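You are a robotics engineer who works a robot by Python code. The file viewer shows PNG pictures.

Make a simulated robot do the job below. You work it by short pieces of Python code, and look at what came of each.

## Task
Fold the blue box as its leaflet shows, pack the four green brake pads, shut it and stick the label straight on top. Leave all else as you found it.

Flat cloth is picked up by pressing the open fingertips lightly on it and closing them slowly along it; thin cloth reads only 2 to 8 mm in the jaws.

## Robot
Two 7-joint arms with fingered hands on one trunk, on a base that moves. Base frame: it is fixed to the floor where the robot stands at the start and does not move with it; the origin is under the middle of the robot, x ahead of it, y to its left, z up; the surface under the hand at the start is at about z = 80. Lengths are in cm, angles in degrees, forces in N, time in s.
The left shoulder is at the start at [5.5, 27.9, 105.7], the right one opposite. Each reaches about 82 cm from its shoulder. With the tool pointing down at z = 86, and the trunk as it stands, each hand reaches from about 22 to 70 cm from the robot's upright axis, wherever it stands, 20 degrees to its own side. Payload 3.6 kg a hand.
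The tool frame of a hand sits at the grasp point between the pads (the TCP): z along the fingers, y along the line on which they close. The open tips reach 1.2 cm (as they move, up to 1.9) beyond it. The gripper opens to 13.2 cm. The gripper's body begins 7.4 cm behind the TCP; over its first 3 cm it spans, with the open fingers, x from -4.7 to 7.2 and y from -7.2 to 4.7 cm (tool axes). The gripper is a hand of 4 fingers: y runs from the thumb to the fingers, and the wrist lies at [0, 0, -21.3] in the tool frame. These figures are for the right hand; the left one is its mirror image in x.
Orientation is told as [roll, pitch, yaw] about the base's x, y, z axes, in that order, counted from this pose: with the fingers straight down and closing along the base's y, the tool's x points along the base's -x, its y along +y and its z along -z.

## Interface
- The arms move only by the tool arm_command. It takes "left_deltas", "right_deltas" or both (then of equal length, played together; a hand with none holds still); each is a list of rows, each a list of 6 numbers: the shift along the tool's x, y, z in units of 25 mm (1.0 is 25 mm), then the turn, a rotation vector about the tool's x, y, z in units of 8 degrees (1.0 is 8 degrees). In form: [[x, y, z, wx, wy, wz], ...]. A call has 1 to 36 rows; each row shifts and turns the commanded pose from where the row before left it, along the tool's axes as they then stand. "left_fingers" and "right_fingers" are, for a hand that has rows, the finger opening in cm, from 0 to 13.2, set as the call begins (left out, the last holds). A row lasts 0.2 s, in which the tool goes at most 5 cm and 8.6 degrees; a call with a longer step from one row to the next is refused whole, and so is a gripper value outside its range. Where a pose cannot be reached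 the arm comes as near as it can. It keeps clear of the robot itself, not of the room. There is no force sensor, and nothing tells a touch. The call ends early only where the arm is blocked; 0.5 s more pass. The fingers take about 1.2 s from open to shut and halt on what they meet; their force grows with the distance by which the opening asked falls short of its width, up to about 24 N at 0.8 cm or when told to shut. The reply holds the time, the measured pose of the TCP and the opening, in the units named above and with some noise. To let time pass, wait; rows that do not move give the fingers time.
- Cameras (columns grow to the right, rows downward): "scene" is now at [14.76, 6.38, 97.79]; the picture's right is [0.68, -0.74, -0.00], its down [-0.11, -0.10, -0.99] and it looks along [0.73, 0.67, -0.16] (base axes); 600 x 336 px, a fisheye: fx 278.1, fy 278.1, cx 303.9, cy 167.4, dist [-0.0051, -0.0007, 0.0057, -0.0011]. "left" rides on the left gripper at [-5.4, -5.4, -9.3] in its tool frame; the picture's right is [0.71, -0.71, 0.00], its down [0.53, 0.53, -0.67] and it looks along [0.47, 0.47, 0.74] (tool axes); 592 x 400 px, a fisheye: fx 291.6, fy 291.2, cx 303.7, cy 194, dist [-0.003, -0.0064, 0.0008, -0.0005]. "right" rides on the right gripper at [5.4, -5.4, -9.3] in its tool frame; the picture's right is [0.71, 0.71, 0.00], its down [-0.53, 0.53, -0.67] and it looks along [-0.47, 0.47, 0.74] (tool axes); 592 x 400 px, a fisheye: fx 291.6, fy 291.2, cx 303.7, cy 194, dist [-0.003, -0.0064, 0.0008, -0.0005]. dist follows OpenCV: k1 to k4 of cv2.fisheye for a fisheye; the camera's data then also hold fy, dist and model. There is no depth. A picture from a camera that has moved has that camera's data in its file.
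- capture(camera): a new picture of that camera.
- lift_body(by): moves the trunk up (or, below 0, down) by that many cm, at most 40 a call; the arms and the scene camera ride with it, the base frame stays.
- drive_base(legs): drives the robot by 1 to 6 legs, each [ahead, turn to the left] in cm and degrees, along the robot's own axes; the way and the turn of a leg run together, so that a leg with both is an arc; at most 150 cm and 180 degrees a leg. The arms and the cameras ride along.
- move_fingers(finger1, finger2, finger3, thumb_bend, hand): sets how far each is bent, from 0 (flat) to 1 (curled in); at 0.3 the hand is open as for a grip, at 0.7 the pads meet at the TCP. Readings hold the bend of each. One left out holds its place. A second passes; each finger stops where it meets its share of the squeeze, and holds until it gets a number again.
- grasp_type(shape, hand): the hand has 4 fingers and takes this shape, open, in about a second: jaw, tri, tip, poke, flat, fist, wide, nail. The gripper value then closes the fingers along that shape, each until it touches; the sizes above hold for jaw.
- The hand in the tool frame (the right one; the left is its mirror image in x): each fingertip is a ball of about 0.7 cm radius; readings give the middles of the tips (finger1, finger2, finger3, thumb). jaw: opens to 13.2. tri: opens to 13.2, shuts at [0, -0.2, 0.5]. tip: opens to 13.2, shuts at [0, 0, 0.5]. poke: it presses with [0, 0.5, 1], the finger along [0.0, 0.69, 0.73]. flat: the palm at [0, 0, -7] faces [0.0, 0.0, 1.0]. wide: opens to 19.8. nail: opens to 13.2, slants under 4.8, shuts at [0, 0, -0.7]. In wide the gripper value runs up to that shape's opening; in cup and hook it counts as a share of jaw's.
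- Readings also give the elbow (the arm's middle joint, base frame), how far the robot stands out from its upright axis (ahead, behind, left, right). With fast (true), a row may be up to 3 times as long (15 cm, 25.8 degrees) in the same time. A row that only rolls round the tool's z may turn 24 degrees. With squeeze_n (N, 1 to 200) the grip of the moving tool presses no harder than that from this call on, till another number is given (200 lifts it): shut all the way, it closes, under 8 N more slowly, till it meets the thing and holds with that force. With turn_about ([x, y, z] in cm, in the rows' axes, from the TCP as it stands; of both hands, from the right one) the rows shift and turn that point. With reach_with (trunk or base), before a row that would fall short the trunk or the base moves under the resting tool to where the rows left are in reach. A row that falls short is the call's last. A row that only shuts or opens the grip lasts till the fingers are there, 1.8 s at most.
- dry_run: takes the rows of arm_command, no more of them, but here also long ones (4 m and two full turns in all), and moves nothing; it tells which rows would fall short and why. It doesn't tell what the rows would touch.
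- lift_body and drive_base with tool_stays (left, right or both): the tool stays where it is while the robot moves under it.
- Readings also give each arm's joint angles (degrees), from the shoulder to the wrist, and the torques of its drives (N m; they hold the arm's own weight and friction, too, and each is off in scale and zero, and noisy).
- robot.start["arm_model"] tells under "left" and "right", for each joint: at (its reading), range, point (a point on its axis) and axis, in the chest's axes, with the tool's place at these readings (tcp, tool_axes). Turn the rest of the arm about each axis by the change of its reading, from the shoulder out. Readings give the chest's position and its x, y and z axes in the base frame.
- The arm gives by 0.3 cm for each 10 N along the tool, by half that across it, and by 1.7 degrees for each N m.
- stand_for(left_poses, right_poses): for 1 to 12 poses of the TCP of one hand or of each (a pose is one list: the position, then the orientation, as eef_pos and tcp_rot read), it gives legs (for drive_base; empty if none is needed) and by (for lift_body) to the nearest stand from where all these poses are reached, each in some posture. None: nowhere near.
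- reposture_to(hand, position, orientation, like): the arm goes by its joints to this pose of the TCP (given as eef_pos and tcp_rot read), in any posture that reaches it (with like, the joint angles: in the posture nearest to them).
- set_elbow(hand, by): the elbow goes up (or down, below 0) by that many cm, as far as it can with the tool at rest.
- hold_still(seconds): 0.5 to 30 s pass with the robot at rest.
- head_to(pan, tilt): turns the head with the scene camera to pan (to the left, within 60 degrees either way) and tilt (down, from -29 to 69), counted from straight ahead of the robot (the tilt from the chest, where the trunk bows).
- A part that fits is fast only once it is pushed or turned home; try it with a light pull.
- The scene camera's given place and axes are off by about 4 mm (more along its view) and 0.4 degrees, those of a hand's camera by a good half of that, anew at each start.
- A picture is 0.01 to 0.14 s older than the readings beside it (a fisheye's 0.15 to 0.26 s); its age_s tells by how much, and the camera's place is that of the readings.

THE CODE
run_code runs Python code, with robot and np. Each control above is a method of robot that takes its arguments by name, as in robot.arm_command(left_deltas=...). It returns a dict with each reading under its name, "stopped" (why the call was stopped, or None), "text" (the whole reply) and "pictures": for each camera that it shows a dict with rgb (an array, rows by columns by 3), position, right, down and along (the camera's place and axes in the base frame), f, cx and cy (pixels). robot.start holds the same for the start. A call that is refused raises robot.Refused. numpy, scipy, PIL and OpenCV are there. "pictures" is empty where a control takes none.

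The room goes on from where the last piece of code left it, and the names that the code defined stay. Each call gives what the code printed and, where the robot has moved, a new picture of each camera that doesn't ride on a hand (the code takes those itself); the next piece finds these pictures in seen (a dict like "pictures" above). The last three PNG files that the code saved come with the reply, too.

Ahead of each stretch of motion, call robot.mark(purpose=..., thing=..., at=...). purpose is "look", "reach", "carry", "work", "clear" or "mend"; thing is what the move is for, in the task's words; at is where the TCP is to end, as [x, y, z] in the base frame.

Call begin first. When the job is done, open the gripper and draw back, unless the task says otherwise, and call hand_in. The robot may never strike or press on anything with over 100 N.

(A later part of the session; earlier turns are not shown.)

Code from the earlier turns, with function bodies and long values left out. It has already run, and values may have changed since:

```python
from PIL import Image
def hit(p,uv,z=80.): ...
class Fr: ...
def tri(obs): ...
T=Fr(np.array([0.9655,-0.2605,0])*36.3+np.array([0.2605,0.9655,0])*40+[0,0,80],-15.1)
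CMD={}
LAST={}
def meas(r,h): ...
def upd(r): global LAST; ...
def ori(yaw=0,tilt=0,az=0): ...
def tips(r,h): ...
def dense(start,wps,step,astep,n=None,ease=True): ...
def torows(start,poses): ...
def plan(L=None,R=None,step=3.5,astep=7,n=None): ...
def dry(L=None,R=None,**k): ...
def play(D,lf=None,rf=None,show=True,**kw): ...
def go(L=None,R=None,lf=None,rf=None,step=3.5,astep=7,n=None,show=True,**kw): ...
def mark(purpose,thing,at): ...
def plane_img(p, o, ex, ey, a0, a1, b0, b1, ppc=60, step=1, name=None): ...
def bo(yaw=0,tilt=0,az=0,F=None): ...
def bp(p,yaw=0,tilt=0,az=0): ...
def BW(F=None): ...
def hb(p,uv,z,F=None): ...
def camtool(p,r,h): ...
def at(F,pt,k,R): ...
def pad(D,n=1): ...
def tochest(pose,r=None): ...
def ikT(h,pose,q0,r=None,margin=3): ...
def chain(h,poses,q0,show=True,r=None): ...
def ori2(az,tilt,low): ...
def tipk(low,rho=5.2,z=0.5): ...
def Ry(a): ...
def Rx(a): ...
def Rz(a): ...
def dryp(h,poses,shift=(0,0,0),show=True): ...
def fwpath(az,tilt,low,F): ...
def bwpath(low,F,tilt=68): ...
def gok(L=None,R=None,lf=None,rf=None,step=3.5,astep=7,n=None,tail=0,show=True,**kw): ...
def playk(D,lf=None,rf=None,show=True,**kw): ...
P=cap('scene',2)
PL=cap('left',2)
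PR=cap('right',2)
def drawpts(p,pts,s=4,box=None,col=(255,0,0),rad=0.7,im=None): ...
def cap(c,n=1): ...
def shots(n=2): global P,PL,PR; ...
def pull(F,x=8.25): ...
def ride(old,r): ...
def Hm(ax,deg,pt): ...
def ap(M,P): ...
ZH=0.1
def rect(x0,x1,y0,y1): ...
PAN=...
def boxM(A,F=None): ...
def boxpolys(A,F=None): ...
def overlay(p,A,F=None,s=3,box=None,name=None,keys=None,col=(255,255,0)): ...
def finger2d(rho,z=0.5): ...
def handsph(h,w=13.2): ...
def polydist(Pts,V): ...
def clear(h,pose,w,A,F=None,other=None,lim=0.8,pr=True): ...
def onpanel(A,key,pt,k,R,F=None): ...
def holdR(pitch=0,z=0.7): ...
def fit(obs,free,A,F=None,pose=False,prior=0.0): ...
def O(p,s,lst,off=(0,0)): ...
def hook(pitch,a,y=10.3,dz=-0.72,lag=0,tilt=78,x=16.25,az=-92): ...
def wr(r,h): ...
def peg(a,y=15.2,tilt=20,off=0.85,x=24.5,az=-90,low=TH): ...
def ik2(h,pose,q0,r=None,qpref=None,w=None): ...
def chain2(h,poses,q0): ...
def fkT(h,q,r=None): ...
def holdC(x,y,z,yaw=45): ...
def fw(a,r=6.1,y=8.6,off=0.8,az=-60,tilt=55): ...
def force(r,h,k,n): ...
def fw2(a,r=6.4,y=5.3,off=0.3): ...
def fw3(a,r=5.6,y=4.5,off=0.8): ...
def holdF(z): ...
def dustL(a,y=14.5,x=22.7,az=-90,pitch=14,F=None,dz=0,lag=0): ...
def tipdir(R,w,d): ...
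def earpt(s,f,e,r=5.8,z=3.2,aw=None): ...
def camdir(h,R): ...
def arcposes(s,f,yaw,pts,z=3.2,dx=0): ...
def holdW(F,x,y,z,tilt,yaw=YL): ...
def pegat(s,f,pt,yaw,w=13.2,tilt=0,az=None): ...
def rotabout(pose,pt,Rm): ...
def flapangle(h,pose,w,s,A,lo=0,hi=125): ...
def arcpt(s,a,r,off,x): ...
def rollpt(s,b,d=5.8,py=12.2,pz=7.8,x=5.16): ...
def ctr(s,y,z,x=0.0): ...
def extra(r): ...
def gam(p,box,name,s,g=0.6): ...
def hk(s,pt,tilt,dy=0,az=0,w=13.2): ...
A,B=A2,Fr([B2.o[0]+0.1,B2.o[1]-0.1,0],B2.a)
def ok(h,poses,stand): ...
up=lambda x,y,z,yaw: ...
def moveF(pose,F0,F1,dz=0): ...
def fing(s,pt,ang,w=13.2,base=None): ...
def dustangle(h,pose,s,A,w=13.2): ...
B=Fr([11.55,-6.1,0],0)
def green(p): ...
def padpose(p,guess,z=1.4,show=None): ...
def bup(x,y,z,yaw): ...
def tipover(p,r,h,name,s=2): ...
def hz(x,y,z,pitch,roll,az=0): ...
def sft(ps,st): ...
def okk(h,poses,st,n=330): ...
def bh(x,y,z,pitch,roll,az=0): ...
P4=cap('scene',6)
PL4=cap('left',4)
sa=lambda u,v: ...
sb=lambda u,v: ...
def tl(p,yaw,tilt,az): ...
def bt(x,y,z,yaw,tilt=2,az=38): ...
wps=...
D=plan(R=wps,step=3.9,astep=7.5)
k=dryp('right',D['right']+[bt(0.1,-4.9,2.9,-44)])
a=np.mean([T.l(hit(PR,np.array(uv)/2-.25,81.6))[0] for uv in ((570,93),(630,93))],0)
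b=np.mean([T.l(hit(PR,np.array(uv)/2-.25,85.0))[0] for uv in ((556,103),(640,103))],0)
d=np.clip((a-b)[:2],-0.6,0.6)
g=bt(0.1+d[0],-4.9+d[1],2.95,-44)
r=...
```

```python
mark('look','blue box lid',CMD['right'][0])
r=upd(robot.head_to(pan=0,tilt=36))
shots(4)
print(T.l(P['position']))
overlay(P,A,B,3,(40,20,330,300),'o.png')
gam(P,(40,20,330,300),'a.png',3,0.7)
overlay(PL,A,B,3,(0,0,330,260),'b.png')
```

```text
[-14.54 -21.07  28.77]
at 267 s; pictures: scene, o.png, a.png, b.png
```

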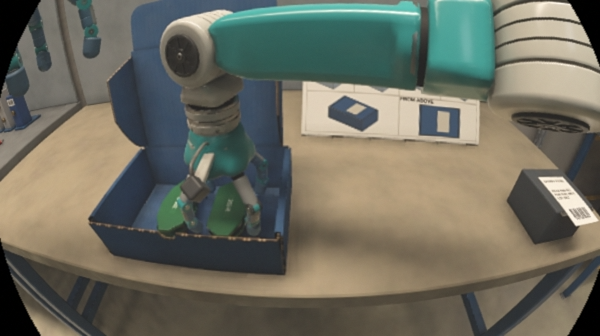

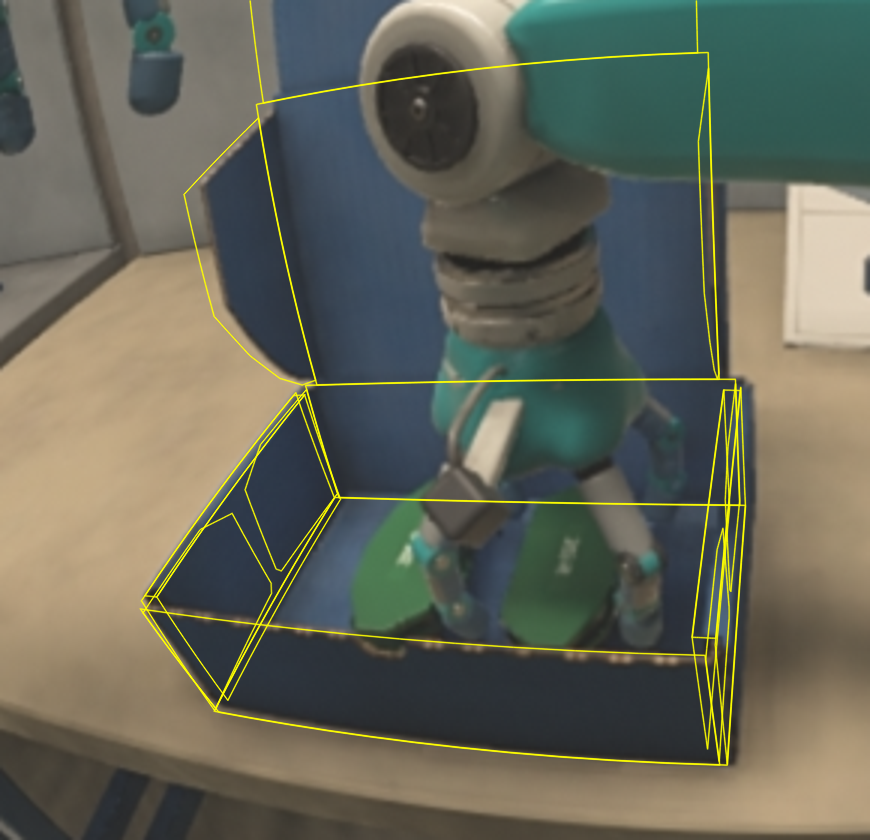

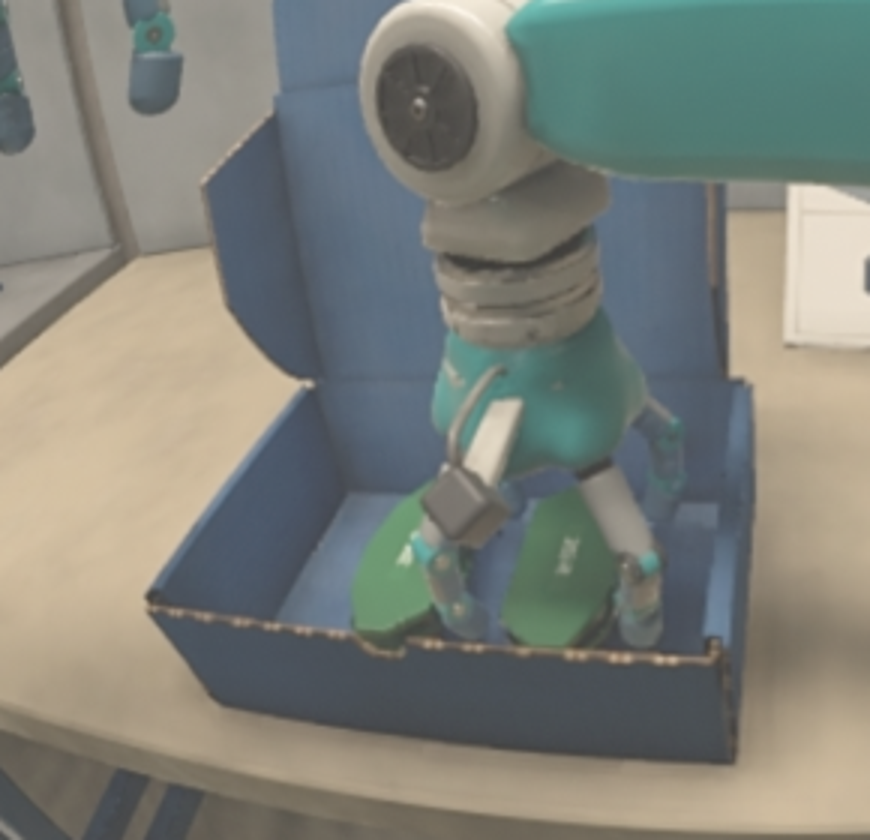

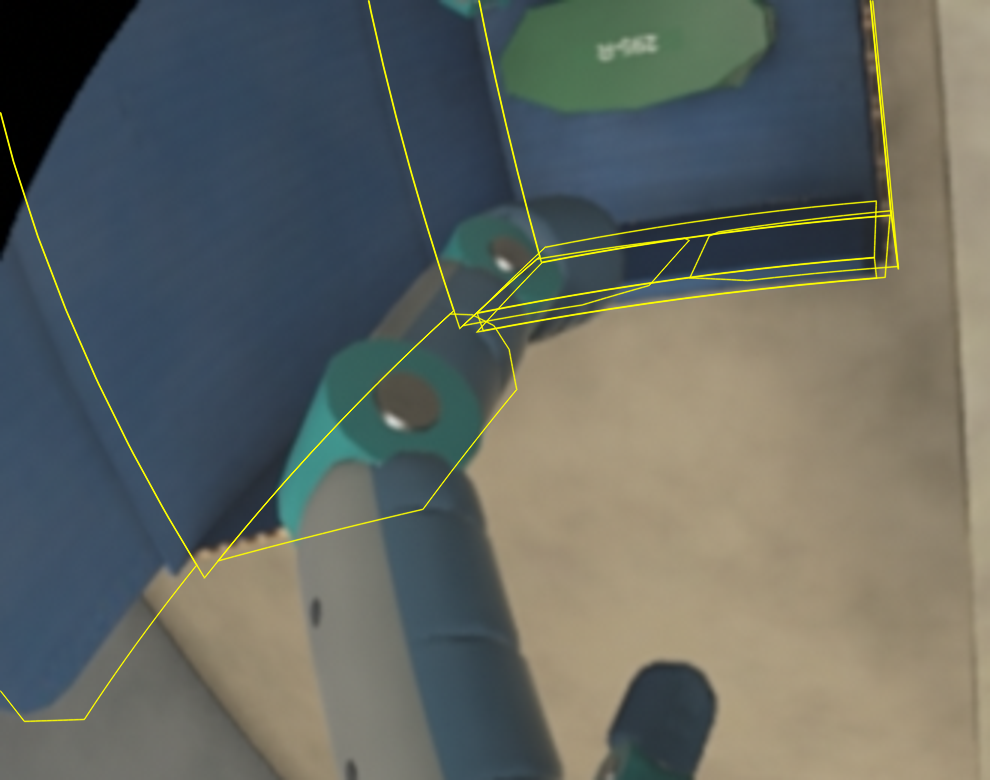

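```python
for k in PAN: print(k,PAN[k])
print(ZH)
gam(PL4,(0,0,330,260),'b.png',3,0.6)
gam(P4,(40,0,330,230),'a.png',4,0.6)
gam(PR,(0,0,592,400),'c.png',2,0.55)
```

```text
base (None, None, None, [(-8.1, -12.4), (8.1, -12.4), (8.1, 12.4), (-8.1, 12.4)])
front ('base', [0, 1, 0], [-8.1, 0, 0.1], [(-15.6, -12.1), (-8.1, -12.1), (-8.1, 12.1), (-15.6, 12.1)])
back ('base', [0, -1, 0], [8.1, 0, 0.1], [(8.1, -12.1), (15.6, -12.1), (15.6, 12.1), (8.1, 12.1)])
lid ('back', [0, -1, 0], [15.6, 0, 0.1], [(15.6, -11.3), (31.3, -11.3), (31.3, 11.3), (15.6, 11.3)])
tuck ('lid', [0, -1, 0], [31.3, 0, 0.1], [(31.3, -10.85), (36.8, -10.85), (38.1, -9.5), (38.1, 9.5), (36.8, 10.85), (31.3, 10.85)])
feL ('front', [1, 0, 0], [0, 12.1, 0.1], [(-8.4, 12.1), (-8.4, 19.5), (-8.8, 19.85), (-13.8, 19.85), (-15.0, 17.5), (-15.35, 12.1)])
beL ('back', [1, 0, 0], [0, 12.1, 0.1], [(8.4, 12.1), (8.4, 19.5), (8.8, 19.85), (13.8, 19.85), (15.0, 17.5), (15.35, 12.1)])
dustL ('lid', [1, 0, 0], [0, 11.3, 0.1], [(15.9, 11.3), (16.3, 12.6), (17.6, 14.3), (19.8, 16.1), (22.7, 17.85), (28.6, 17.85), (30.6, 11.3)])
outL ('base', [1, 0, 0], [0, 12.4, 0.1], [(-8.05, 12.4), (8.05, 12.4), (8.05, 19.85), (-8.05, 19.85)])
topL ('outL', [1, 0, 0], [0, 19.85, 0.1], [(-7.75, 19.85), (7.75, 19.85), (7.75, 20.65), (-7.75, 20.65)])
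inL ('topL', [1, 0, 0], [0, 20.65, 0.1], [(-7.75, 20.65), (7.75, 20.65), (7.55, 27.8), (-7.55, 27.8)])
feR ('front', [-1, 0, 0], [0, -12.1, 0.1], [(-8.4, -12.1), (-8.4, -19.5), (-8.8, -19.85), (-13.8, -19.85), (-15.0, -17.5), (-15.35, -12.1)])
beR ('back', [-1, 0, 0], [0, -12.1, 0.1], [(8.4, -12.1), (8.4, -19.5), (8.8, -19.85), (13.8, -19.85), (15.0, -17.5), (15.35, -12.1)])
dustR ('lid', [-1, 0, 0], [0, -11.3, 0.1], [(15.9, -11.3), (16.3, -12.6), (17.6, -14.3), (19.8, -16.1), (22.7, -17.85), (28.6, -17.85), (30.6, -11.3)])
outR ('base', [-1, 0, 0], [0, -12.4, 0.1], [(-8.05, -12.4), (8.05, -12.4), (8.05, -19.85), (-8.05, -19.85)])
topR ('outR', [-1, 0, 0], [0, -19.85, 0.1], [(-7.75, -19.85), (7.75, -19.85), (7.75, -20.65), (-7.75, -20.65)])
inR ('topR', [-1, 0, 0], [0, -20.65, 0.1], [(-7.75, -20.65), (7.75, -20.65), (7.55, -27.8), (-7.55, -27.8)])
0.1
at 267 s; pictures: b.png, a.png, c.png
```

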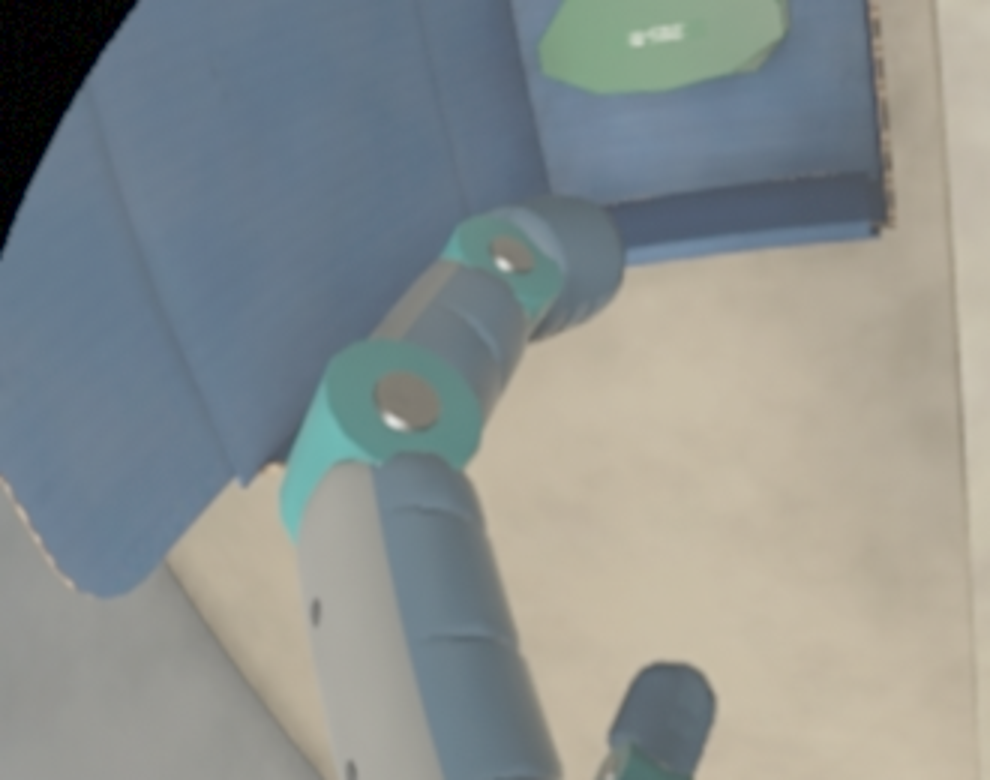

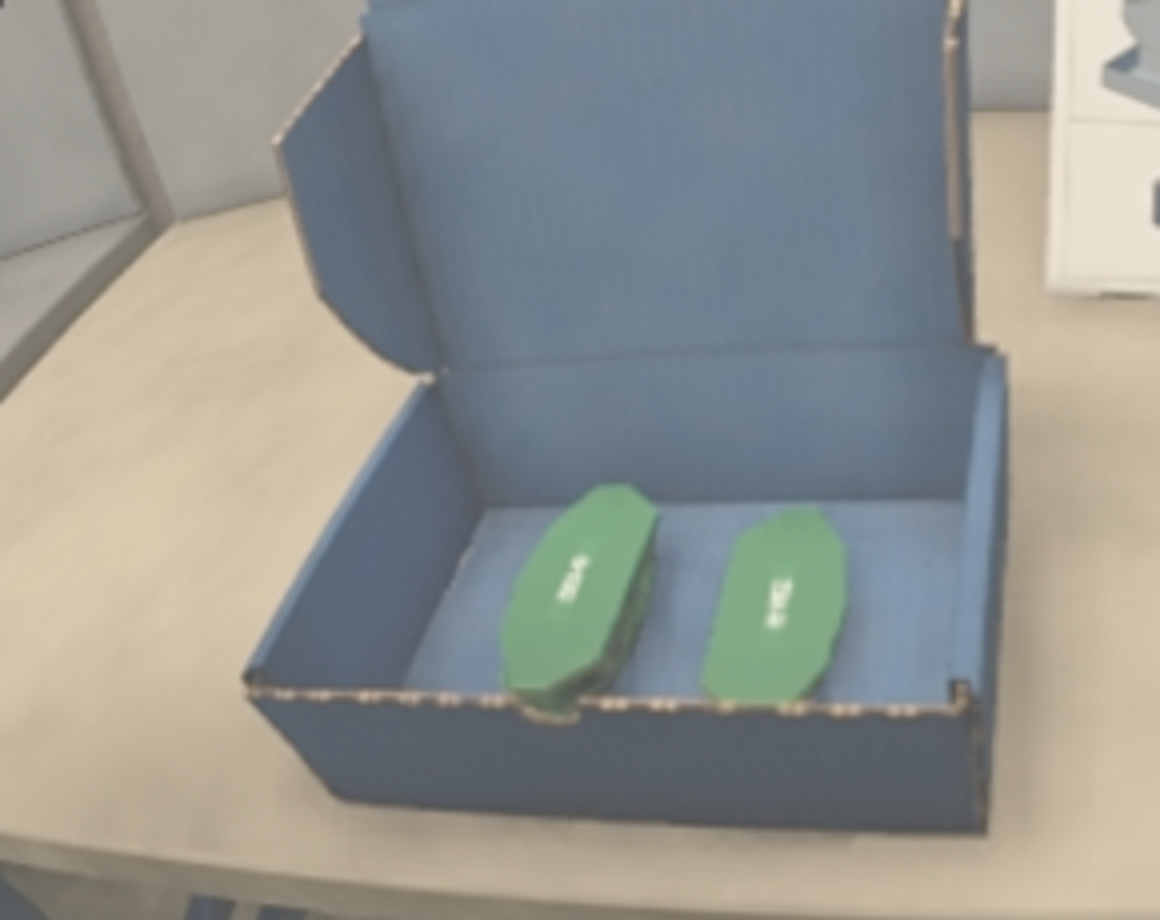

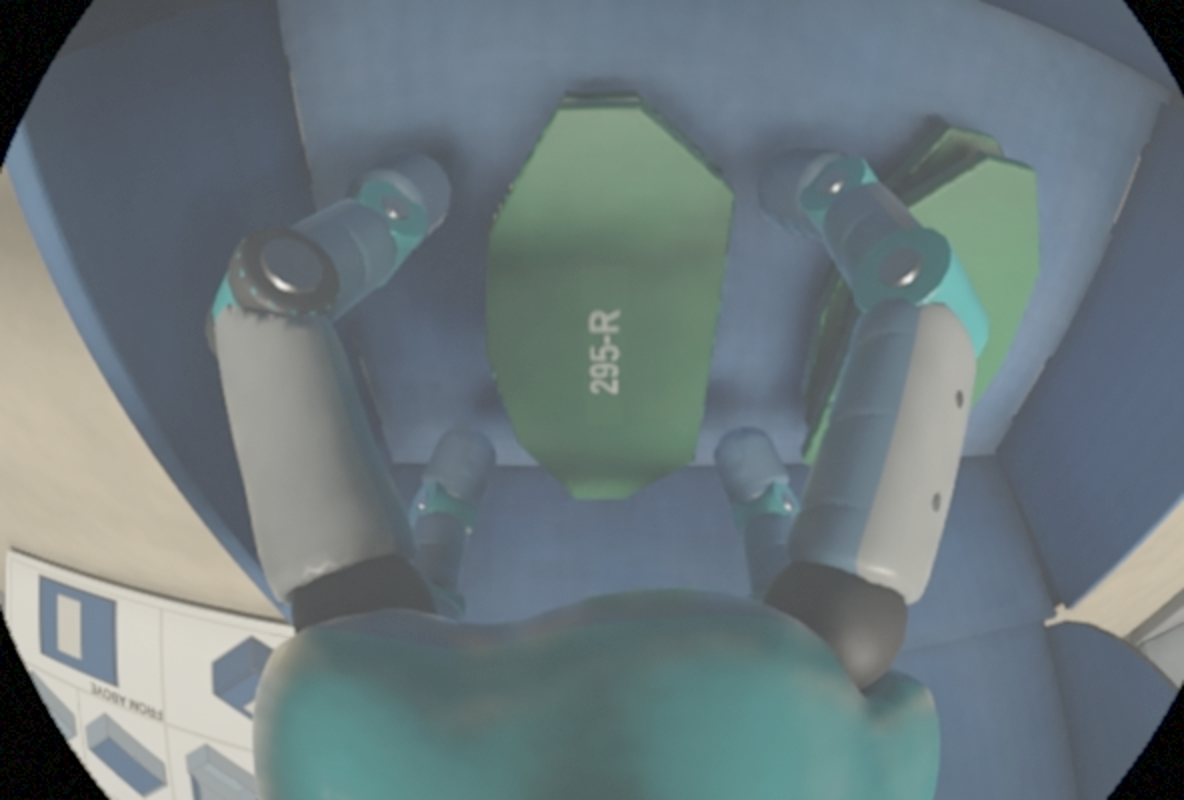

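```python
obs=O(P4,4,[((335,797),'base',(-8.1,12.4)),((987,833),'base',(-8.1,-12.4)),((247,692),'front',(-15.6,12.1)),((966,712),'front',(-15.6,-12.1)),((440,374),'back',(15.6,11.3)),((992,345),'back',(15.6,-12.1)),((362,15),'lid',(31.3,11.3)),((278,145),'dustL',(28.6,17.85)),((321,292),'dustL',(22.7,17.85)),((956,238),'dustR',(22.7,-17.85)),((952,40),'dustR',(28.6,-17.85))],(40,0))
oL=O(PL4,3,[((244,487),'lid',(31.3,11.3)),((891,228),'front',(-15.6,12.1))])+O(PL,3,[((175,576),'lid',(31.3,11.3))])
oR=O(PR,2,[((997,454),'base',(8.1,11.6)),((1046,624),'back',(15.6,11.3)),((1168,98),'base',(-8.1,11.6))])
oS=O(P,3,[((275,97),'lid',(31.3,11.3)),((203,185),'dustL',(28.6,17.85)),((226,305),'dustL',(22.7,17.85))],(40,20))
A1,B1=fit(obs+oS,['front','back','lid','dustL','dustR'],A,B,pose=True)
A2,B2=fit(obs+oS+oL+oR,['front','back','lid','dustL','dustR'],A,B,pose=True)
for A_,B_ in ((A1,B1),(A2,B2)):
    M=boxM(A_,B_); print(ap(M['lid'],[(15.6,0,ZH),(31.3,0,ZH)]).round(2),ap(M['tuck'],[(38.1,0,ZH)]).round(2),ap(M['front'],[(-15.6,0,ZH)]).round(2))
X,e=tri([(PL4,np.array([244,487])/3-.5),(P4,np.array([362,15])/4+[40,0]-.5),(PL,np.array([175,576])/3-.5),(P,np.array([275,97])/3+[40,20]-.5)]); print(T.l(X),e)
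overlay(PL4,A2,B2,3,(0,0,330,260),'b.png'); overlay(P4,A2,B2,4,(40,0,330,230),'a.png');
```

```text
{'front': 83.7, 'back': 86.9, 'lid': -3.4, 'dustL': 89.9, 'dustR': 88.3} [11.69 -6.53] -0.7 res [2.4 0.2 0.7 1.4 2.4 1.2 1.  1.5 0.  1.1 1.  1.2 1.1 0.6]
{'front': 83.9, 'back': 84.7, 'lid': -0.8, 'dustL': 89.0, 'dustR': 86.6} [11.88 -6.29] -0.8 res [1.6 2.3 1.7 3.9 2.9 1.  0.6 2.  1.  2.1 0.6 0.9 1.4 0.6 3.8 2.7 2.2 3.5 1.1 5.7]
[[20.2  -6.62  7.59]
 [21.99 -6.64 23.19]] [[22.77 -6.65 29.94]] [[ 2.77 -6.42  7.55]]
[[20.67 -6.41  7.57]
 [22.35 -6.43 23.18]] [[23.07 -6.44 29.94]] [[ 2.98 -6.18  7.56]]
[22.97  5.12 23.15] [0.5, 0.0, 0.9, 0.4]
at 267 s; pictures: b.png, a.png
```

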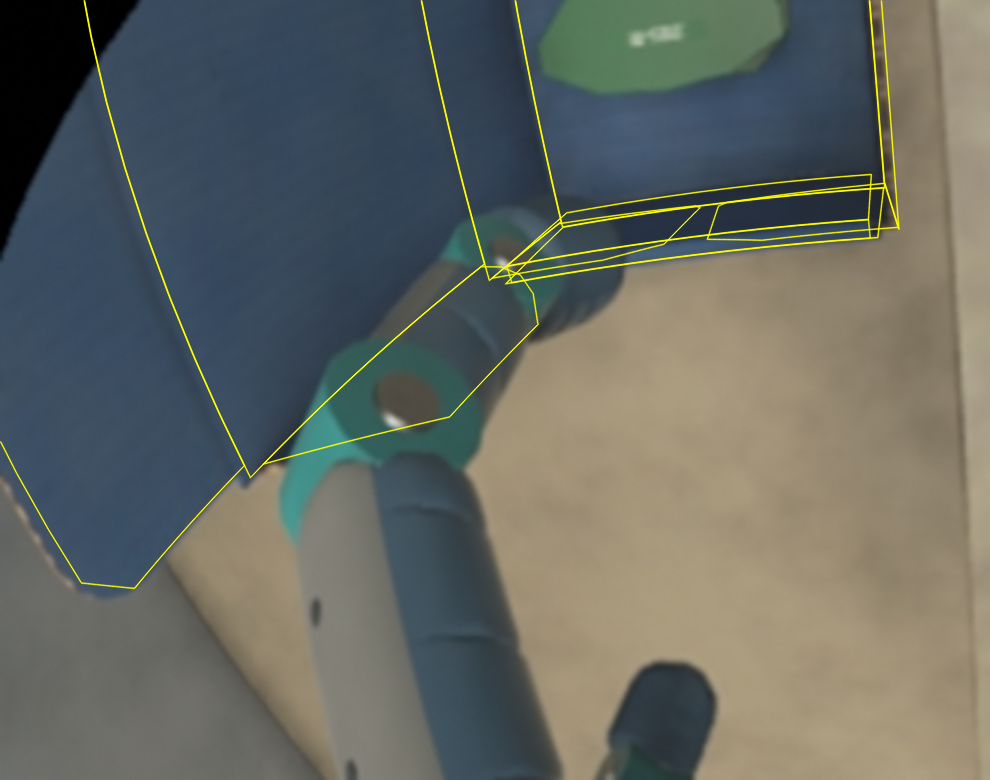

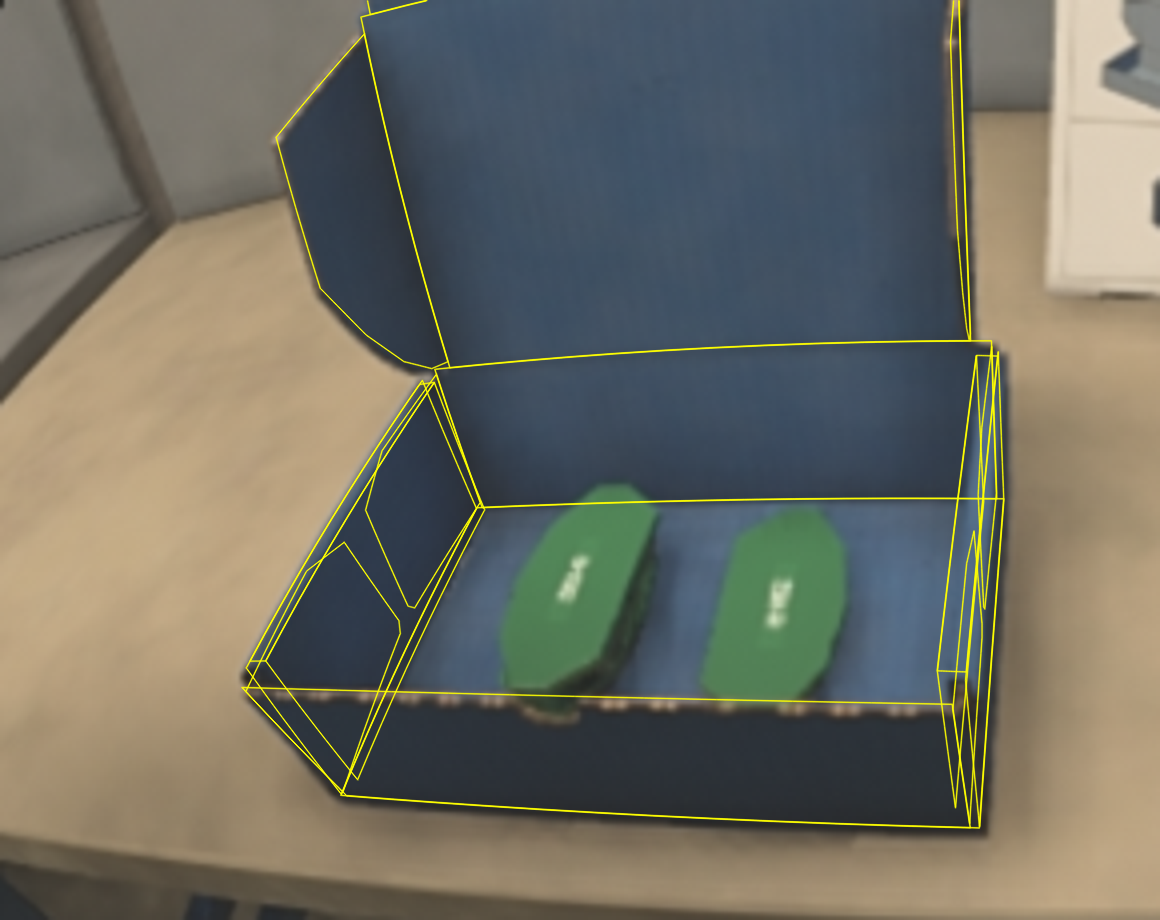

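```python
B=Fr([11.9,-6.25,0],-0.6); A=dict(A2); A.update(back=84.7,lid=-1.7,tuck=0,front=84,dustL=89,dustR=88)
def lidA(th,phi,back=None):
    a=dict(A); a['back']=A['back'] if back is None else back; a['lid']=th+90-a['back']; a['tuck']=phi; return a
def Kpt(th,phi,d,gap=0.8,back=None):
    b=np.radians(A['back'] if back is None else back); H=np.array([8.1+7.5*np.cos(b),0.1+7.5*np.sin(b)])
    u=lambda a:np.array([-np.sin(np.radians(a)),np.cos(np.radians(a))]); n=lambda a:np.array([np.cos(np.radians(a)),np.sin(np.radians(a))])
    return H+15.7*u(th)+d*u(th+phi)+gap*n(th+phi)
def Lpose(K,psi,y0=1.5,w=13.2):
    R=ori(-45,psi,0); k=ori(-45).T@np.array([-(w/2+0.7)*0.7071,0,-0.5])
    return at(B,[K[0],y0,K[1]],k,R)
d0=5.6
def dd(th,phi,psi): return d0-0.7*np.radians(th+phi+7-psi)
seq=[(-7,0,0),(-5,8,0),(-4,25,0),(-4,45,0),(-4,65,0),(-4,82,0),(10,82,2),(25,83,8),(38,86,15),(50,94,24),(58,99,30),(66,99,33),(73,96,35)]
Lps=[]
for th,phi,psi in seq:
    bk=84.7 if th<0 else 87
    d=dd(th,phi,psi); K=Kpt(th,phi,d,back=bk); p=Lpose(K,psi); Lps.append(p)
    print(th,phi,psi,'d %.1f'%d,K.round(1),B.l(p[0]).round(1),end=' '); clear('left',p,13.2,lidA(th,phi,bk),B,lim=0.7)
K0=Kpt(-7,0,d0,gap=2.0)
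pre=Lpose(K0,0); print(B.l(pre[0]))
Lw=[bup(-6,10,31.5,-48),bup(6,10,32.8,-45),bup(14.5,4,32.8,-45),(pre[0]+[0,0,3.0],pre[1]),pre]
s=11.7; th=-4; Hx=8.1+7.5*np.cos(np.radians(84.7)); sx=Hx-s*np.sin(np.radians(th))-0.1-1.2; sz=7.57+s*np.cos(np.radians(th)); print(sx,sz)
sup=bh(sx,-1.5,sz,0,-45,12)
Rw=[bt(0.5,-4.7,8.0,-44),bh(0.3,-4.2,12,72,-45,5),bh(2.5,-3.2,16.5,35,-45,10),bh(5.5,-2.2,sz-0.3,5,-45,12),sup]
D=plan(L=Lw,R=Rw,step=3.0,astep=7)
for pl,pr_ in zip(D['left'],D['right']):
    print(B.l(pl[0]).round(1),B.l(pr_[0]).round(1),end=' '); o=clear('left',pl,13.2,A,B,other=('right',pr_,6),lim=1.5,pr=False); o2=clear('right',pr_,6,A,B,lim=1.5,pr=False); print(o[:2],o2[:2])
print(robot.dry_run(**{h+'_deltas':torows(CMD[h],d) for h,d in D.items()})['text'][:300])
dryp('left',Lw+Lps)
for (th,phi,psi),p in list(zip(seq,Lps))[:6]: clear('right',sup,2,lidA(th,phi),B,other=('left',p,13.2),lim=1.5)
```

```text
-7 0 0 d 5.6 [12.2 28.6] [17.3  1.5 29.1]    tuck/f3mid:-0.2 tuck/thmid:-0.2 tuck/f3dist:-0.1 tuck/thdist:-0.1
-5 8 0 d 5.5 [10.7 28.7] [15.8  1.5 29.2]    tuck/f3dist:0.0 tuck/f3mid:0.0 tuck/thdist:0.0 tuck/thmid:0.0
-4 25 0 d 5.3 [ 8.8 28.4] [13.9  1.5 28.9]    tuck/f3dist:0.0 tuck/thdist:0.0 tuck/f3mid:0.5 tuck/thmid:0.5
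-4 45 0 d 5.0 [ 7.2 27.5] [12.4  1.5 28. ]    tuck/f3dist:0.0 tuck/thdist:0.0
-4 65 0 d 4.8 [ 6.1 26.2] [11.3  1.5 26.7]    tuck/f3dist:0.0 tuck/thdist:0.0
-4 82 0 d 4.6 [ 5.6 25. ] [10.8  1.5 25.5]    tuck/f3dist:0.0 tuck/thdist:0.0
10 82 2 d 4.4 [ 1.3 23.7] [ 6.5  1.5 24.4]    tuck/f3dist:0.0 tuck/thdist:0.0
25 83 8 d 4.3 [-2.5 21.3] [ 2.6  1.5 22.5]    tuck/f3dist:0.0 tuck/thdist:0.0
38 86 15 d 4.2 [-5.1 18.3] [-0.2  1.5 20.1]    tuck/f3dist:0.0 tuck/thdist:0.0
50 94 24 d 4.0 [-6.6 14.9] [-2.   1.5 17.4]    tuck/f3dist:0.0 tuck/thdist:0.0
58 99 30 d 4.0 [-7.1 12.6] [-2.9  1.5 15.6]    tuck/f3dist:0.0 tuck/thdist:0.0
66 99 33 d 3.9 [-7.6 10.4] [-3.6  1.5 13.6]    tuck/f3dist:0.0 tuck/thdist:0.0
73 96 35 d 3.9 [-8.   8.5] [-4.1  1.5 11.9]    tuck/f3dist:0.0 tuck/thdist:0.0 front/f3dist:0.5 front/thdist:0.5
[18.54  1.5  28.97]
8.30893014865548 19.24149938803994
[-8.3  9.1 29.2] [ 0.5 -4.7  5.9] [] []
[-6.7  9.7 30.8] [ 0.5 -4.6  8.5] [] []
[-4.6 10.  31.7] [ 0.4 -4.4 10.1] [] []
[-2.2 10.  31.9] [ 0.3 -4.2 11.7] [] []
[ 0.2 10.  32.2] [ 0.6 -4.  12.7] [] []
[ 2.6 10.  32.4] [ 1.  -3.9 13.5] [] []
[ 5.  10.  32.7] [ 1.4 -3.7 14.3] [] []
[ 7.1  9.2 32.8] [ 1.8 -3.5 15.2] [] []
[ 9.1  7.8 32.8] [ 2.2 -3.3 16. ] [] []
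[11.1  6.4 32.8] [ 2.8 -3.1 16.7] [] []
[13.   5.  32.8] [ 3.4 -2.9 17.3] [] []
[15.   3.7 32.7] [ 4.1 -2.7 17.8] [] []
[17.   2.4 32.3] [ 4.8 -2.4 18.4] [(np.float64(1.1), 'tuck', np.str_('f3dist')), (np.float64(1.1), 'tuck', np.str_('thdist'))] []
[18.5  1.5 31.4] [ 5.5 -2.2 18.9] [(np.float64(1.3), 'tuck', np.str_('f3dist')), (np.float64(1.3), 'tuck', np.str_('thdist'))] []
[18.5  1.5 29. ] [ 8.3 -1.5 19.2] [(np.float64(1.0), 'tuck', np.str_('f3mid')), (np.float64(1.0), 'tuck', np.str_('thmid'))] [(np.float64(-0.2), 'lid', np.str_('thdist')), (np.float64(0.2), 'lid', np.str_('thmid'))]
every row is in reach
left fingertips at the last pose, as now bent (base frame): [[76.6, 11.8, 108.6], [78.7, 19.6, 108.5], [70.9, 21.7, 108.5], [68.8, 14.0, 108.5]]
right fingertips at the last pose, as now bent (base frame): [[63.6, 20.0, 95.8], [63.6, 19.9, 103.2], [63.1, 12.6, 103.2], [63.1, 12
left hand would fall short: row 12, 13, 14, 15, 16, 17, 18 (row 12: the arm would meet the other arm; short by 1.0 cm and 0.0 degrees; another posture of the arm reaches the last pose; with reach_with the robot looks for a place from which the rows are in reach)
   lid/thdist:0.2 lid/f3dist:0.5 lid/thmid:0.5 lid/f1dist:0.7 lid/f2dist:1.0 lid/f3mid:1.0 lid/f1mid:1.4
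   lid/thdist:-0.1 lid/f3dist:0.1 lid/thmid:0.2 lid/f1dist:0.4 lid/f2dist:0.6 lid/f3mid:0.6 lid/f1mid:1.1 lid/f2mid:1.5 tuck/f3mid:1.5
   lid/thdist:-0.3 lid/f3dist:-0.1 lid/thmid:0.0 lid/f1dist:0.2 lid/f3mid:0.3 lid/f2dist:0.4 lid/f1mid:0.9 lid/f2mid:1.2 tuck/f3mid:1.3
   lid/thdist:-0.3 lid/f3dist:-0.1 lid/thmid:0.0 lid/f1dist:0.2 lid/f3mid:0.3 lid/f2dist:0.4 lid/f1mid:0.9 lid/f2mid:1.2 tuck/f3mid:1.3
   lid/thdist:-0.3 lid/f3dist:-0.1 lid/thmid:0.0 lid/f1dist:0.2 lid/f3mid:0.3 lid/f2dist:0.4 lid/f1mid:0.9 lid/f2mid:1.2 tuck/f3mid:1.3
   lid/thdist:-0.3 lid/f3dist:-0.1 lid/thmid:0.0 lid/f1dist:0.2 lid/f3mid:0.3 lid/f2dist:0.4 tuck/f3prox:0.8 lid/f1mid:0.9 tuck/f3mid:0.9
at 267 s; pictures: scene
```

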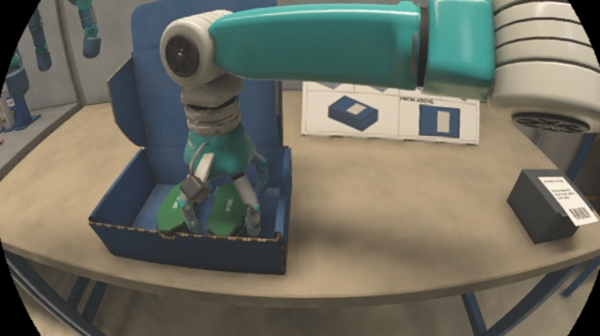

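```python
wR=8.84
def Rsup(s,th,y0=-1.5,pitch=10,az=0,gap=0.0):
    R=ori(-45+az,90-pitch,az); k=ori(-45).T@np.array([(wR/2+0.7)*0.7071,0,-0.5])
    Hx=8.1+7.5*np.cos(np.radians(84.7)); t=np.radians(th)
    P_=np.array([Hx,7.57])+s*np.array([-np.sin(t),np.cos(t)])-(0.8+gap)*np.array([np.cos(t),np.sin(t)])
    return at(B,[P_[0],y0,P_[1]],k,R)
sup=Rsup(13.4,-5); print(B.l(sup[0]))
Rw=[bt(0.5,-4.6,7.5,-44),bh(0.2,-3.8,11.5,74,-45,0),bh(2.2,-2.6,15.3,42,-45,0),bh(5.5,-1.8,17.0,14,-45,0),sup]
D=plan(L=Lw,R=Rw,step=3.0,astep=7)
for pl,pr_ in zip(D['left'],D['right']):
    print(B.l(pl[0]).round(1),B.l(pr_[0]).round(1),end=' '); o=clear('left',pl,13.2,A,B,other=('right',pr_,wR),lim=1.5,pr=False); o2=clear('right',pr_,wR,A,B,lim=1.5,pr=False); print([(float(a),b,str(c)) for a,b,c in o[:2]+o2[:3]])
print(robot.dry_run(**{h+'_deltas':torows(CMD[h],d) for h,d in D.items()})['text'][:300])
for (th,phi,psi),p in list(zip(seq,Lps))[:6]: clear('right',sup,wR,lidA(th,phi),B,other=('left',p,13.2),lim=1.5)
# whole sequence incl. the right hand leaving
Rout=[bh(1,-1.8,18,10,-45,0),bh(-3,-5,19.5,12,-40,0),bh(-4,-20,19.5,15,-10,0),bh(-5,-36,18,20,30,0)]
LL=D['left']+Lps[:6]+[Lps[5]]*4+Lps[6:]; RR=D['right']+[sup]*6+Rout+[Rout[-1]]*(len(Lps)-6)
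print(len(LL),len(RR))
print(robot.dry_run(left_deltas=torows(CMD['left'],LL),right_deltas=torows(CMD['right'],RR))['text'][:400])
q=chain2('right',Rw+Rout,LAST['right_joint angles']); q=chain2('left',Lw+Lps,LAST['left_joint angles'])
```

```text
[ 8.04 -1.5  17.51]
[-8.2  9.1 29.3] [ 0.5 -4.6  5.7] []
[-6.4  9.8 31.1] [ 0.5 -4.5  8.2] []
[-4.1 10.  31.7] [ 0.3 -4.1 10. ] []
[-1.5 10.  32. ] [ 0.3 -3.8 11.6] []
[ 1.1 10.  32.3] [ 0.7 -3.5 12.4] []
[ 3.6 10.  32.5] [ 1.1 -3.3 13.2] []
[ 6.1  9.9 32.8] [ 1.5 -3.  13.9] []
[ 8.3  8.4 32.8] [ 1.9 -2.8 14.7] []
[10.4  6.9 32.8] [ 2.4 -2.6 15.4] []
[12.5  5.4 32.8] [ 3.1 -2.4 15.8] []
[14.6  4.  32.8] [ 3.9 -2.2 16.2] []
[16.7  2.6 32.3] [ 4.7 -2.  16.6] [(1.2, 'tuck', 'f3dist'), (1.2, 'tuck', 'thdist')]
[18.5  1.5 31.5] [ 5.5 -1.8 17. ] [(1.4, 'tuck', 'f3dist'), (1.4, 'tuck', 'thdist')]
[18.5  1.5 29. ] [ 8.  -1.5 17.5] [(1.0, 'tuck', 'f3mid'), (1.0, 'tuck', 'thmid'), (0.5, 'lid', 'f2dist'), (0.5, 'lid', 'f3dist'), (0.9, 'lid', 'f1dist')]
right hand would fall short: row 13 (row 13: the arm would meet the robot's body; short by 0.8 cm and 6.0 degrees; the last pose is in reach with the trunk moved by -5.0 cm; with reach_with the robot looks for a place from which the rows are in reach)
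left fingertips at the last pose, as now bent (b
   lid/f2dist:0.5 lid/f3dist:0.5 lid/f1dist:0.9 lid/thdist:0.9 lid/f2mid:1.5 lid/f3mid:1.5
   lid/f2dist:0.0 lid/f3dist:0.0 lid/f1dist:0.7 lid/thdist:0.7 lid/f2mid:1.0 lid/f3mid:1.0 tuck/f2mid:1.4 tuck/f3mid:1.4 tuck/f2dist:1.5
   lid/f2dist:-0.2 lid/f3dist:-0.2 lid/f1dist:0.5 lid/thdist:0.5 lid/f2mid:0.7 lid/f3mid:0.7 tuck/f2mid:1.2 tuck/f3mid:1.2 tuck/f2dist:1.3
   lid/f2dist:-0.2 lid/f3dist:-0.2 lid/f1dist:0.5 lid/thdist:0.5 lid/f2mid:0.7 lid/f3mid:0.7 tuck/f2mid:1.2 tuck/f3mid:1.2 tuck/f2dist:1.3
   lid/f2dist:-0.2 lid/f3dist:-0.2 lid/f1dist:0.5 lid/thdist:0.5 lid/f2mid:0.7 lid/f3mid:0.7 tuck/f2mid:1.0 tuck/f3mid:1.0 tuck/f2dist:1.1
   lid/f2dist:-0.2 lid/f3dist:-0.2 lid/f1dist:0.5 lid/thdist:0.5 lid/f2mid:0.7 lid/f3mid:0.7 tuck/f2mid:0.7 tuck/f3mid:0.7 tuck/f2dist:0.8
31 31
right hand would fall short: row 13, 14, 15, 16, 17, 18, 19, 20, 21, 24, 25, 26, 27, 28, 29, 30, 31 (row 13: the arm would meet the robot's body; short by 0.8 cm and 6.0 degrees; the last pose is in reach with the trunk moved by 5.0 cm; with reach_with the robot looks for a place from which the rows are in reach)
left fingertips at the last pose, as now bent (base frame): [[54.3, 17.9, 93.9], [56.
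    [ 85.   0. -83.  59.  83. -76.  31.] err 0.00 elb [  2. -38.  35.]
    [ 94.   2. -90.  73.  77. -74.  49.] err 0.00 elb [  3. -38.  40.]
    [100.  -2. -98.  84.  49. -82.  74.] err 0.00 elb [  1. -35.  42.]
    [ 75.  -7. -89.  76.  -3. -98.  60.] err 0.00 elb [ -1. -36.  29.]
    [ 64. -10. -78.  70. -22. -91.  49.] err 0.00 elb [ -3. -36.  25.]
    [ 45. -14. -71.  82. -43. -94.  34.] err 0.00 elb [ -9. -37.  18.]
    [ 30. -14. -68.  97. -55. -93.  14.] err 0.00 elb [-14. -38.  14.]
    [  7.   2. -57. 128. -55. -82. -35.] err 0.00 elb [-24. -48.   9.]
    [ -30.  -23.  -20.  144.  -13.  -47. -137.] err 1.00 elb [-39. -36.  14.]
    [103.  75. -83. 121. -68.  86. -73.] err 0.00 elb [-8. 29. 54.]
    [109.  61. -94.  90. -65.  86. -89.] err 0.00 elb [-4. 23. 55.]
    [108.  39. -97.  57. -62.  89. -99.] err 0.00 elb [ 2. 13. 53.]
    [ 106.   23.  -94.   29.  -65.   94. -111.] err 0.00 elb [ 3.  5. 50.]
    [ 103.   25.  -94.   34.  -66.   91. -108.] err 0.00 elb [ 4.  6. 49.]
    [ 104.   29.  -95.   43.  -65.   89. -104.] err 0.00 elb [ 3.  8. 50.]
    [105.  33. -95.  52. -65.  87. -99.] err 0.00 elb [ 3. 10. 51.]
    [105.  37. -96.  61. -65.  85. -95.] err 0.00 elb [ 2. 12. 52.]
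    [105.  40. -95.  68. -66.  83. -91.] err 0.00 elb [ 2. 13. 52.]
    [104.  42. -95.  73. -67.  81. -88.] err 0.00 elb [ 2. 14. 51.]
    [103.  42. -95.  75. -69.  80. -86.] err 0.00 elb [ 2. 15. 51.]
    [102.  48. -93.  91. -74.  76. -76.] err 0.00 elb [ 1. 18. 51.]
    [100.  53. -92. 108. -85.  72. -63.] err 0.00 elb [-0. 21. 51.]
    [ 96.  55. -92. 120. -99.  70. -49.] err 0.00 elb [-1. 22. 49.]
    [  92.   54.  -94.  130. -118.   72.  -34.] err 0.00 elb [-0. 22. 47.]
    [  89.   52.  -97.  134. -130.   76.  -26.] err 0.00 elb [ 0. 22. 45.]
    [  87.   50. -101.  136. -139.   78.  -21.] err 0.00 elb [ 1. 21. 44.]
    [  85.   48. -103.  136. -145.   80.  -17.] err 0.00 elb [ 1. 21. 42.]
at 267 s; pictures: scene
```

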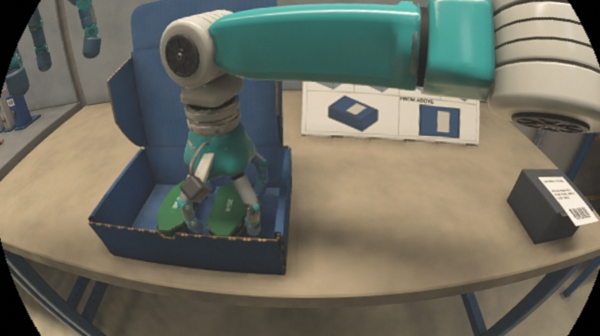

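```python
y0L=-0.5
Lps=[]
for th,phi,psi in seq:
    bk=84.7 if th<0 else 87
    Lps.append(Lpose(Kpt(th,phi,dd(th,phi,psi),back=bk),psi,y0L))
pre=Lpose(K0,0,y0L,13.2)
Lw=[bup(-6,10,31.5,-48),bup(5,9.5,32.9,-45),bup(15,3,33.0,-45),(pre[0]+[0,0,3.4],pre[1]),pre]
sup=Rsup(13.3,-5,y0=-4.3,pitch=12,az=2); print(B.l(sup[0]))
Rw=[bt(0.5,-4.6,7.5,-44),bh(0.3,-4.4,11.5,74,-45,0),bh(2.6,-4.3,15.3,42,-45,4),bh(5.8,-4.3,17.0,17,-45,4),sup]
D=plan(L=Lw,R=Rw,step=3.0,astep=7)
for pl,pr_ in zip(D['left'],D['right']):
    print(B.l(pl[0]).round(1),B.l(pr_[0]).round(1),end=' '); o=clear('left',pl,13.2,A,B,other=('right',pr_,wR),lim=1.5,pr=False); o2=clear('right',pr_,wR,A,B,lim=1.5,pr=False); print([(float(a),b,str(c)) for a,b,c in o[:2]+o2[:3]])
print(robot.dry_run(**{h+'_deltas':torows(CMD[h],d) for h,d in D.items()})['text'][:300])
Rout=[bh(2.5,-4.3,17.0,22,-45,8),bh(-2.5,-5,15.5,45,-45,12),bh(-4.5,-12,14.5,62,-30,12),bh(-5,-24,14,75,10,8),bh(-4,-33,13,80,45,0)]
Do=dense(sup,Rout,3.2,7,dense(sup,Rout,3.2,7))
for p in Do:
    print(B.l(p[0]).round(1),end=' '); clear('right',p,wR,lidA(-4,82),B,other=('left',Lps[5],13.2),lim=1.8)
LL=D['left']+Lps[:6]+[Lps[5]]*5+Lps[6:]; RR=D['right']+[sup]*6+Rout+[Rout[-1]]*(len(Lps)-6)
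print(len(LL),len(RR))
print(robot.dry_run(left_deltas=torows(CMD['left'],LL),right_deltas=torows(CMD['right'],RR))['text'][:400])
```

```text
[ 7.91 -4.34 17.45]
[-8.   9.2 29.5] [ 0.5 -4.6  5.8] []
[-6.  10.  31.5] [ 0.5 -4.6  8.3] []
[-3.2  9.9 31.9] [ 0.4 -4.5 10.2] []
[-0.4  9.7 32.2] [ 0.4 -4.4 11.7] []
[ 2.4  9.6 32.6] [ 0.9 -4.4 12.5] []
[ 5.2  9.3 32.9] [ 1.4 -4.4 13.3] []
[ 7.6  7.8 32.9] [ 1.9 -4.3 14.1] []
[10.   6.2 33. ] [ 2.4 -4.3 14.9] []
[12.4  4.7 33. ] [ 3.  -4.3 15.5] []
[14.9  3.1 33. ] [ 3.9 -4.3 16. ] []
[16.9  1.1 32.7] [ 4.8 -4.3 16.4] [(1.5, 'tuck', 'f3dist'), (1.5, 'tuck', 'thdist')]
[18.5 -0.5 31.8] [ 5.6 -4.3 16.9] []
[18.5 -0.5 29. ] [ 7.9 -4.3 17.5] [(1.0, 'tuck', 'f3mid'), (1.0, 'tuck', 'thmid'), (0.4, 'lid', 'f3dist'), (0.6, 'lid', 'f2dist'), (1.0, 'lid', 'thdist')]
every row is in reach
left fingertips at the last pose, as now bent (base frame): [[76.0, 9.9, 108.6], [78.2, 17.7, 108.5], [70.4, 19.8, 108.5], [68.2, 12.1, 108.6]]
right fingertips at the last pose, as now bent (base frame): [[62.3, 17.3, 94.0], [63.8, 17.0, 101.2], [62.1, 9.8, 101.2], [60.6, 10.2
[ 4.8 -4.3 17.2]    tuck/f3mid:1.5 tuck/f3dist:1.6 tuck/f3prox:1.6 dustR/thmid:1.7 tuck/f2mid:1.7
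[ 2.1 -4.4 16.9]    
[ 0.6 -4.6 16.4]    
[-0.9 -4.8 16. ]    
[-2.3 -5.  15.6]    
[-3.  -6.9 15.2]    dustR/f3mid:1.5 dustR/f3dist:1.6
[-3.6 -9.  14.9]    dustR/f3mid:1.3 dustR/f3dist:1.4
[ -4.3 -11.2  14.6]    
[ -4.6 -13.3  14.4]    
[ -4.6 -15.4  14.4]    
[ -4.7 -17.6  14.3]    
[ -4.8 -19.7  14.2]    
[ -4.9 -21.9  14.1]    
[ -5. -24.  14.]    
[ -4.7 -26.3  13.7]    
[ -4.5 -28.5  13.5]    
[ -4.2 -30.8  13.2]    
[ -4. -33.  13.]    
31 31
every row is in reach
left fingertips at the last pose, as now bent (base frame): [[53.8, 16.0, 93.9], [55.9, 23.7, 93.8], [49.6, 25.5, 89.2], [47.4, 17.7, 89.2]]
right fingertips at the last pose, as now bent (base frame): [[38.2, -13.3, 92.0], [40.2, -6.3, 92.0], [47.2, -8.2, 93.3], [45.2, -15.3, 93.3]]
at 267 s; pictures: scene
```

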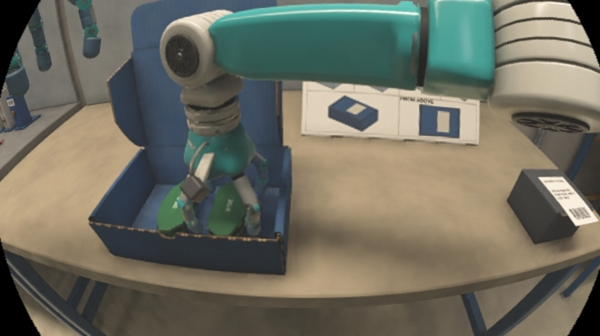

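```python
sup=Rsup(13.3,-5,y0=-4.3,pitch=12,az=1.2); Rw[-1]=sup
Lw=[bup(-6,10,31.5,-48),bup(5,9.5,33.1,-45),bup(15,3,33.3,-45),(pre[0]+[0,0,3.7],pre[1]),pre]
mark('reach','blue box tuck flap',pre[0])
r=gok(L=Lw,R=Rw,lf=13.2,step=3.0,astep=7)
shots(3)
overlay(PL,A,B,2,None,'l.png'); overlay(PR,A,B,2,None,'r.png')
print(B.l(tips(r,'left')).round(2)); print(B.l(tips(r,'right')).round(2))
```

```text
t 270.6 stopped: None chest z 119.68
  left pos [30.53 -6.57 28.93] err [ 0.1   0.38 -0.04] rot err [-0.35 -0.07  0.4 ] w 13.13 q [  97.   21.  -69.   31.  -90.   98. -106.] tau [17.7   6.52  2.57  0.74  0.06  0.03 -0.1 ] elb [ 4.19  4.69 46.26]
  right pos [ 19.81 -10.75  17.74] err [ 0.04 -0.09  0.29] rot err [ 0.19 -0.13  0.61] w 8.85 q [ 81.  -1. -94.  82.   2. -96.  66.] tau [11.52  1.88  3.8   0.24 -0.47 -0.31  0.09] elb [  1.49 -37.92  32.39]
[[23.88 -5.26 28.49]
 [23.73  5.01 28.43]
 [13.45  4.91 28.41]
 [13.42 -5.35 28.45]]
[[ 7.59 -0.75 14.03]
 [ 9.07 -0.67 21.2 ]
 [ 9.29 -8.07 21.26]
 [ 7.89 -8.09 13.99]]
at 271 s; pictures: scene, l.png, r.png
```

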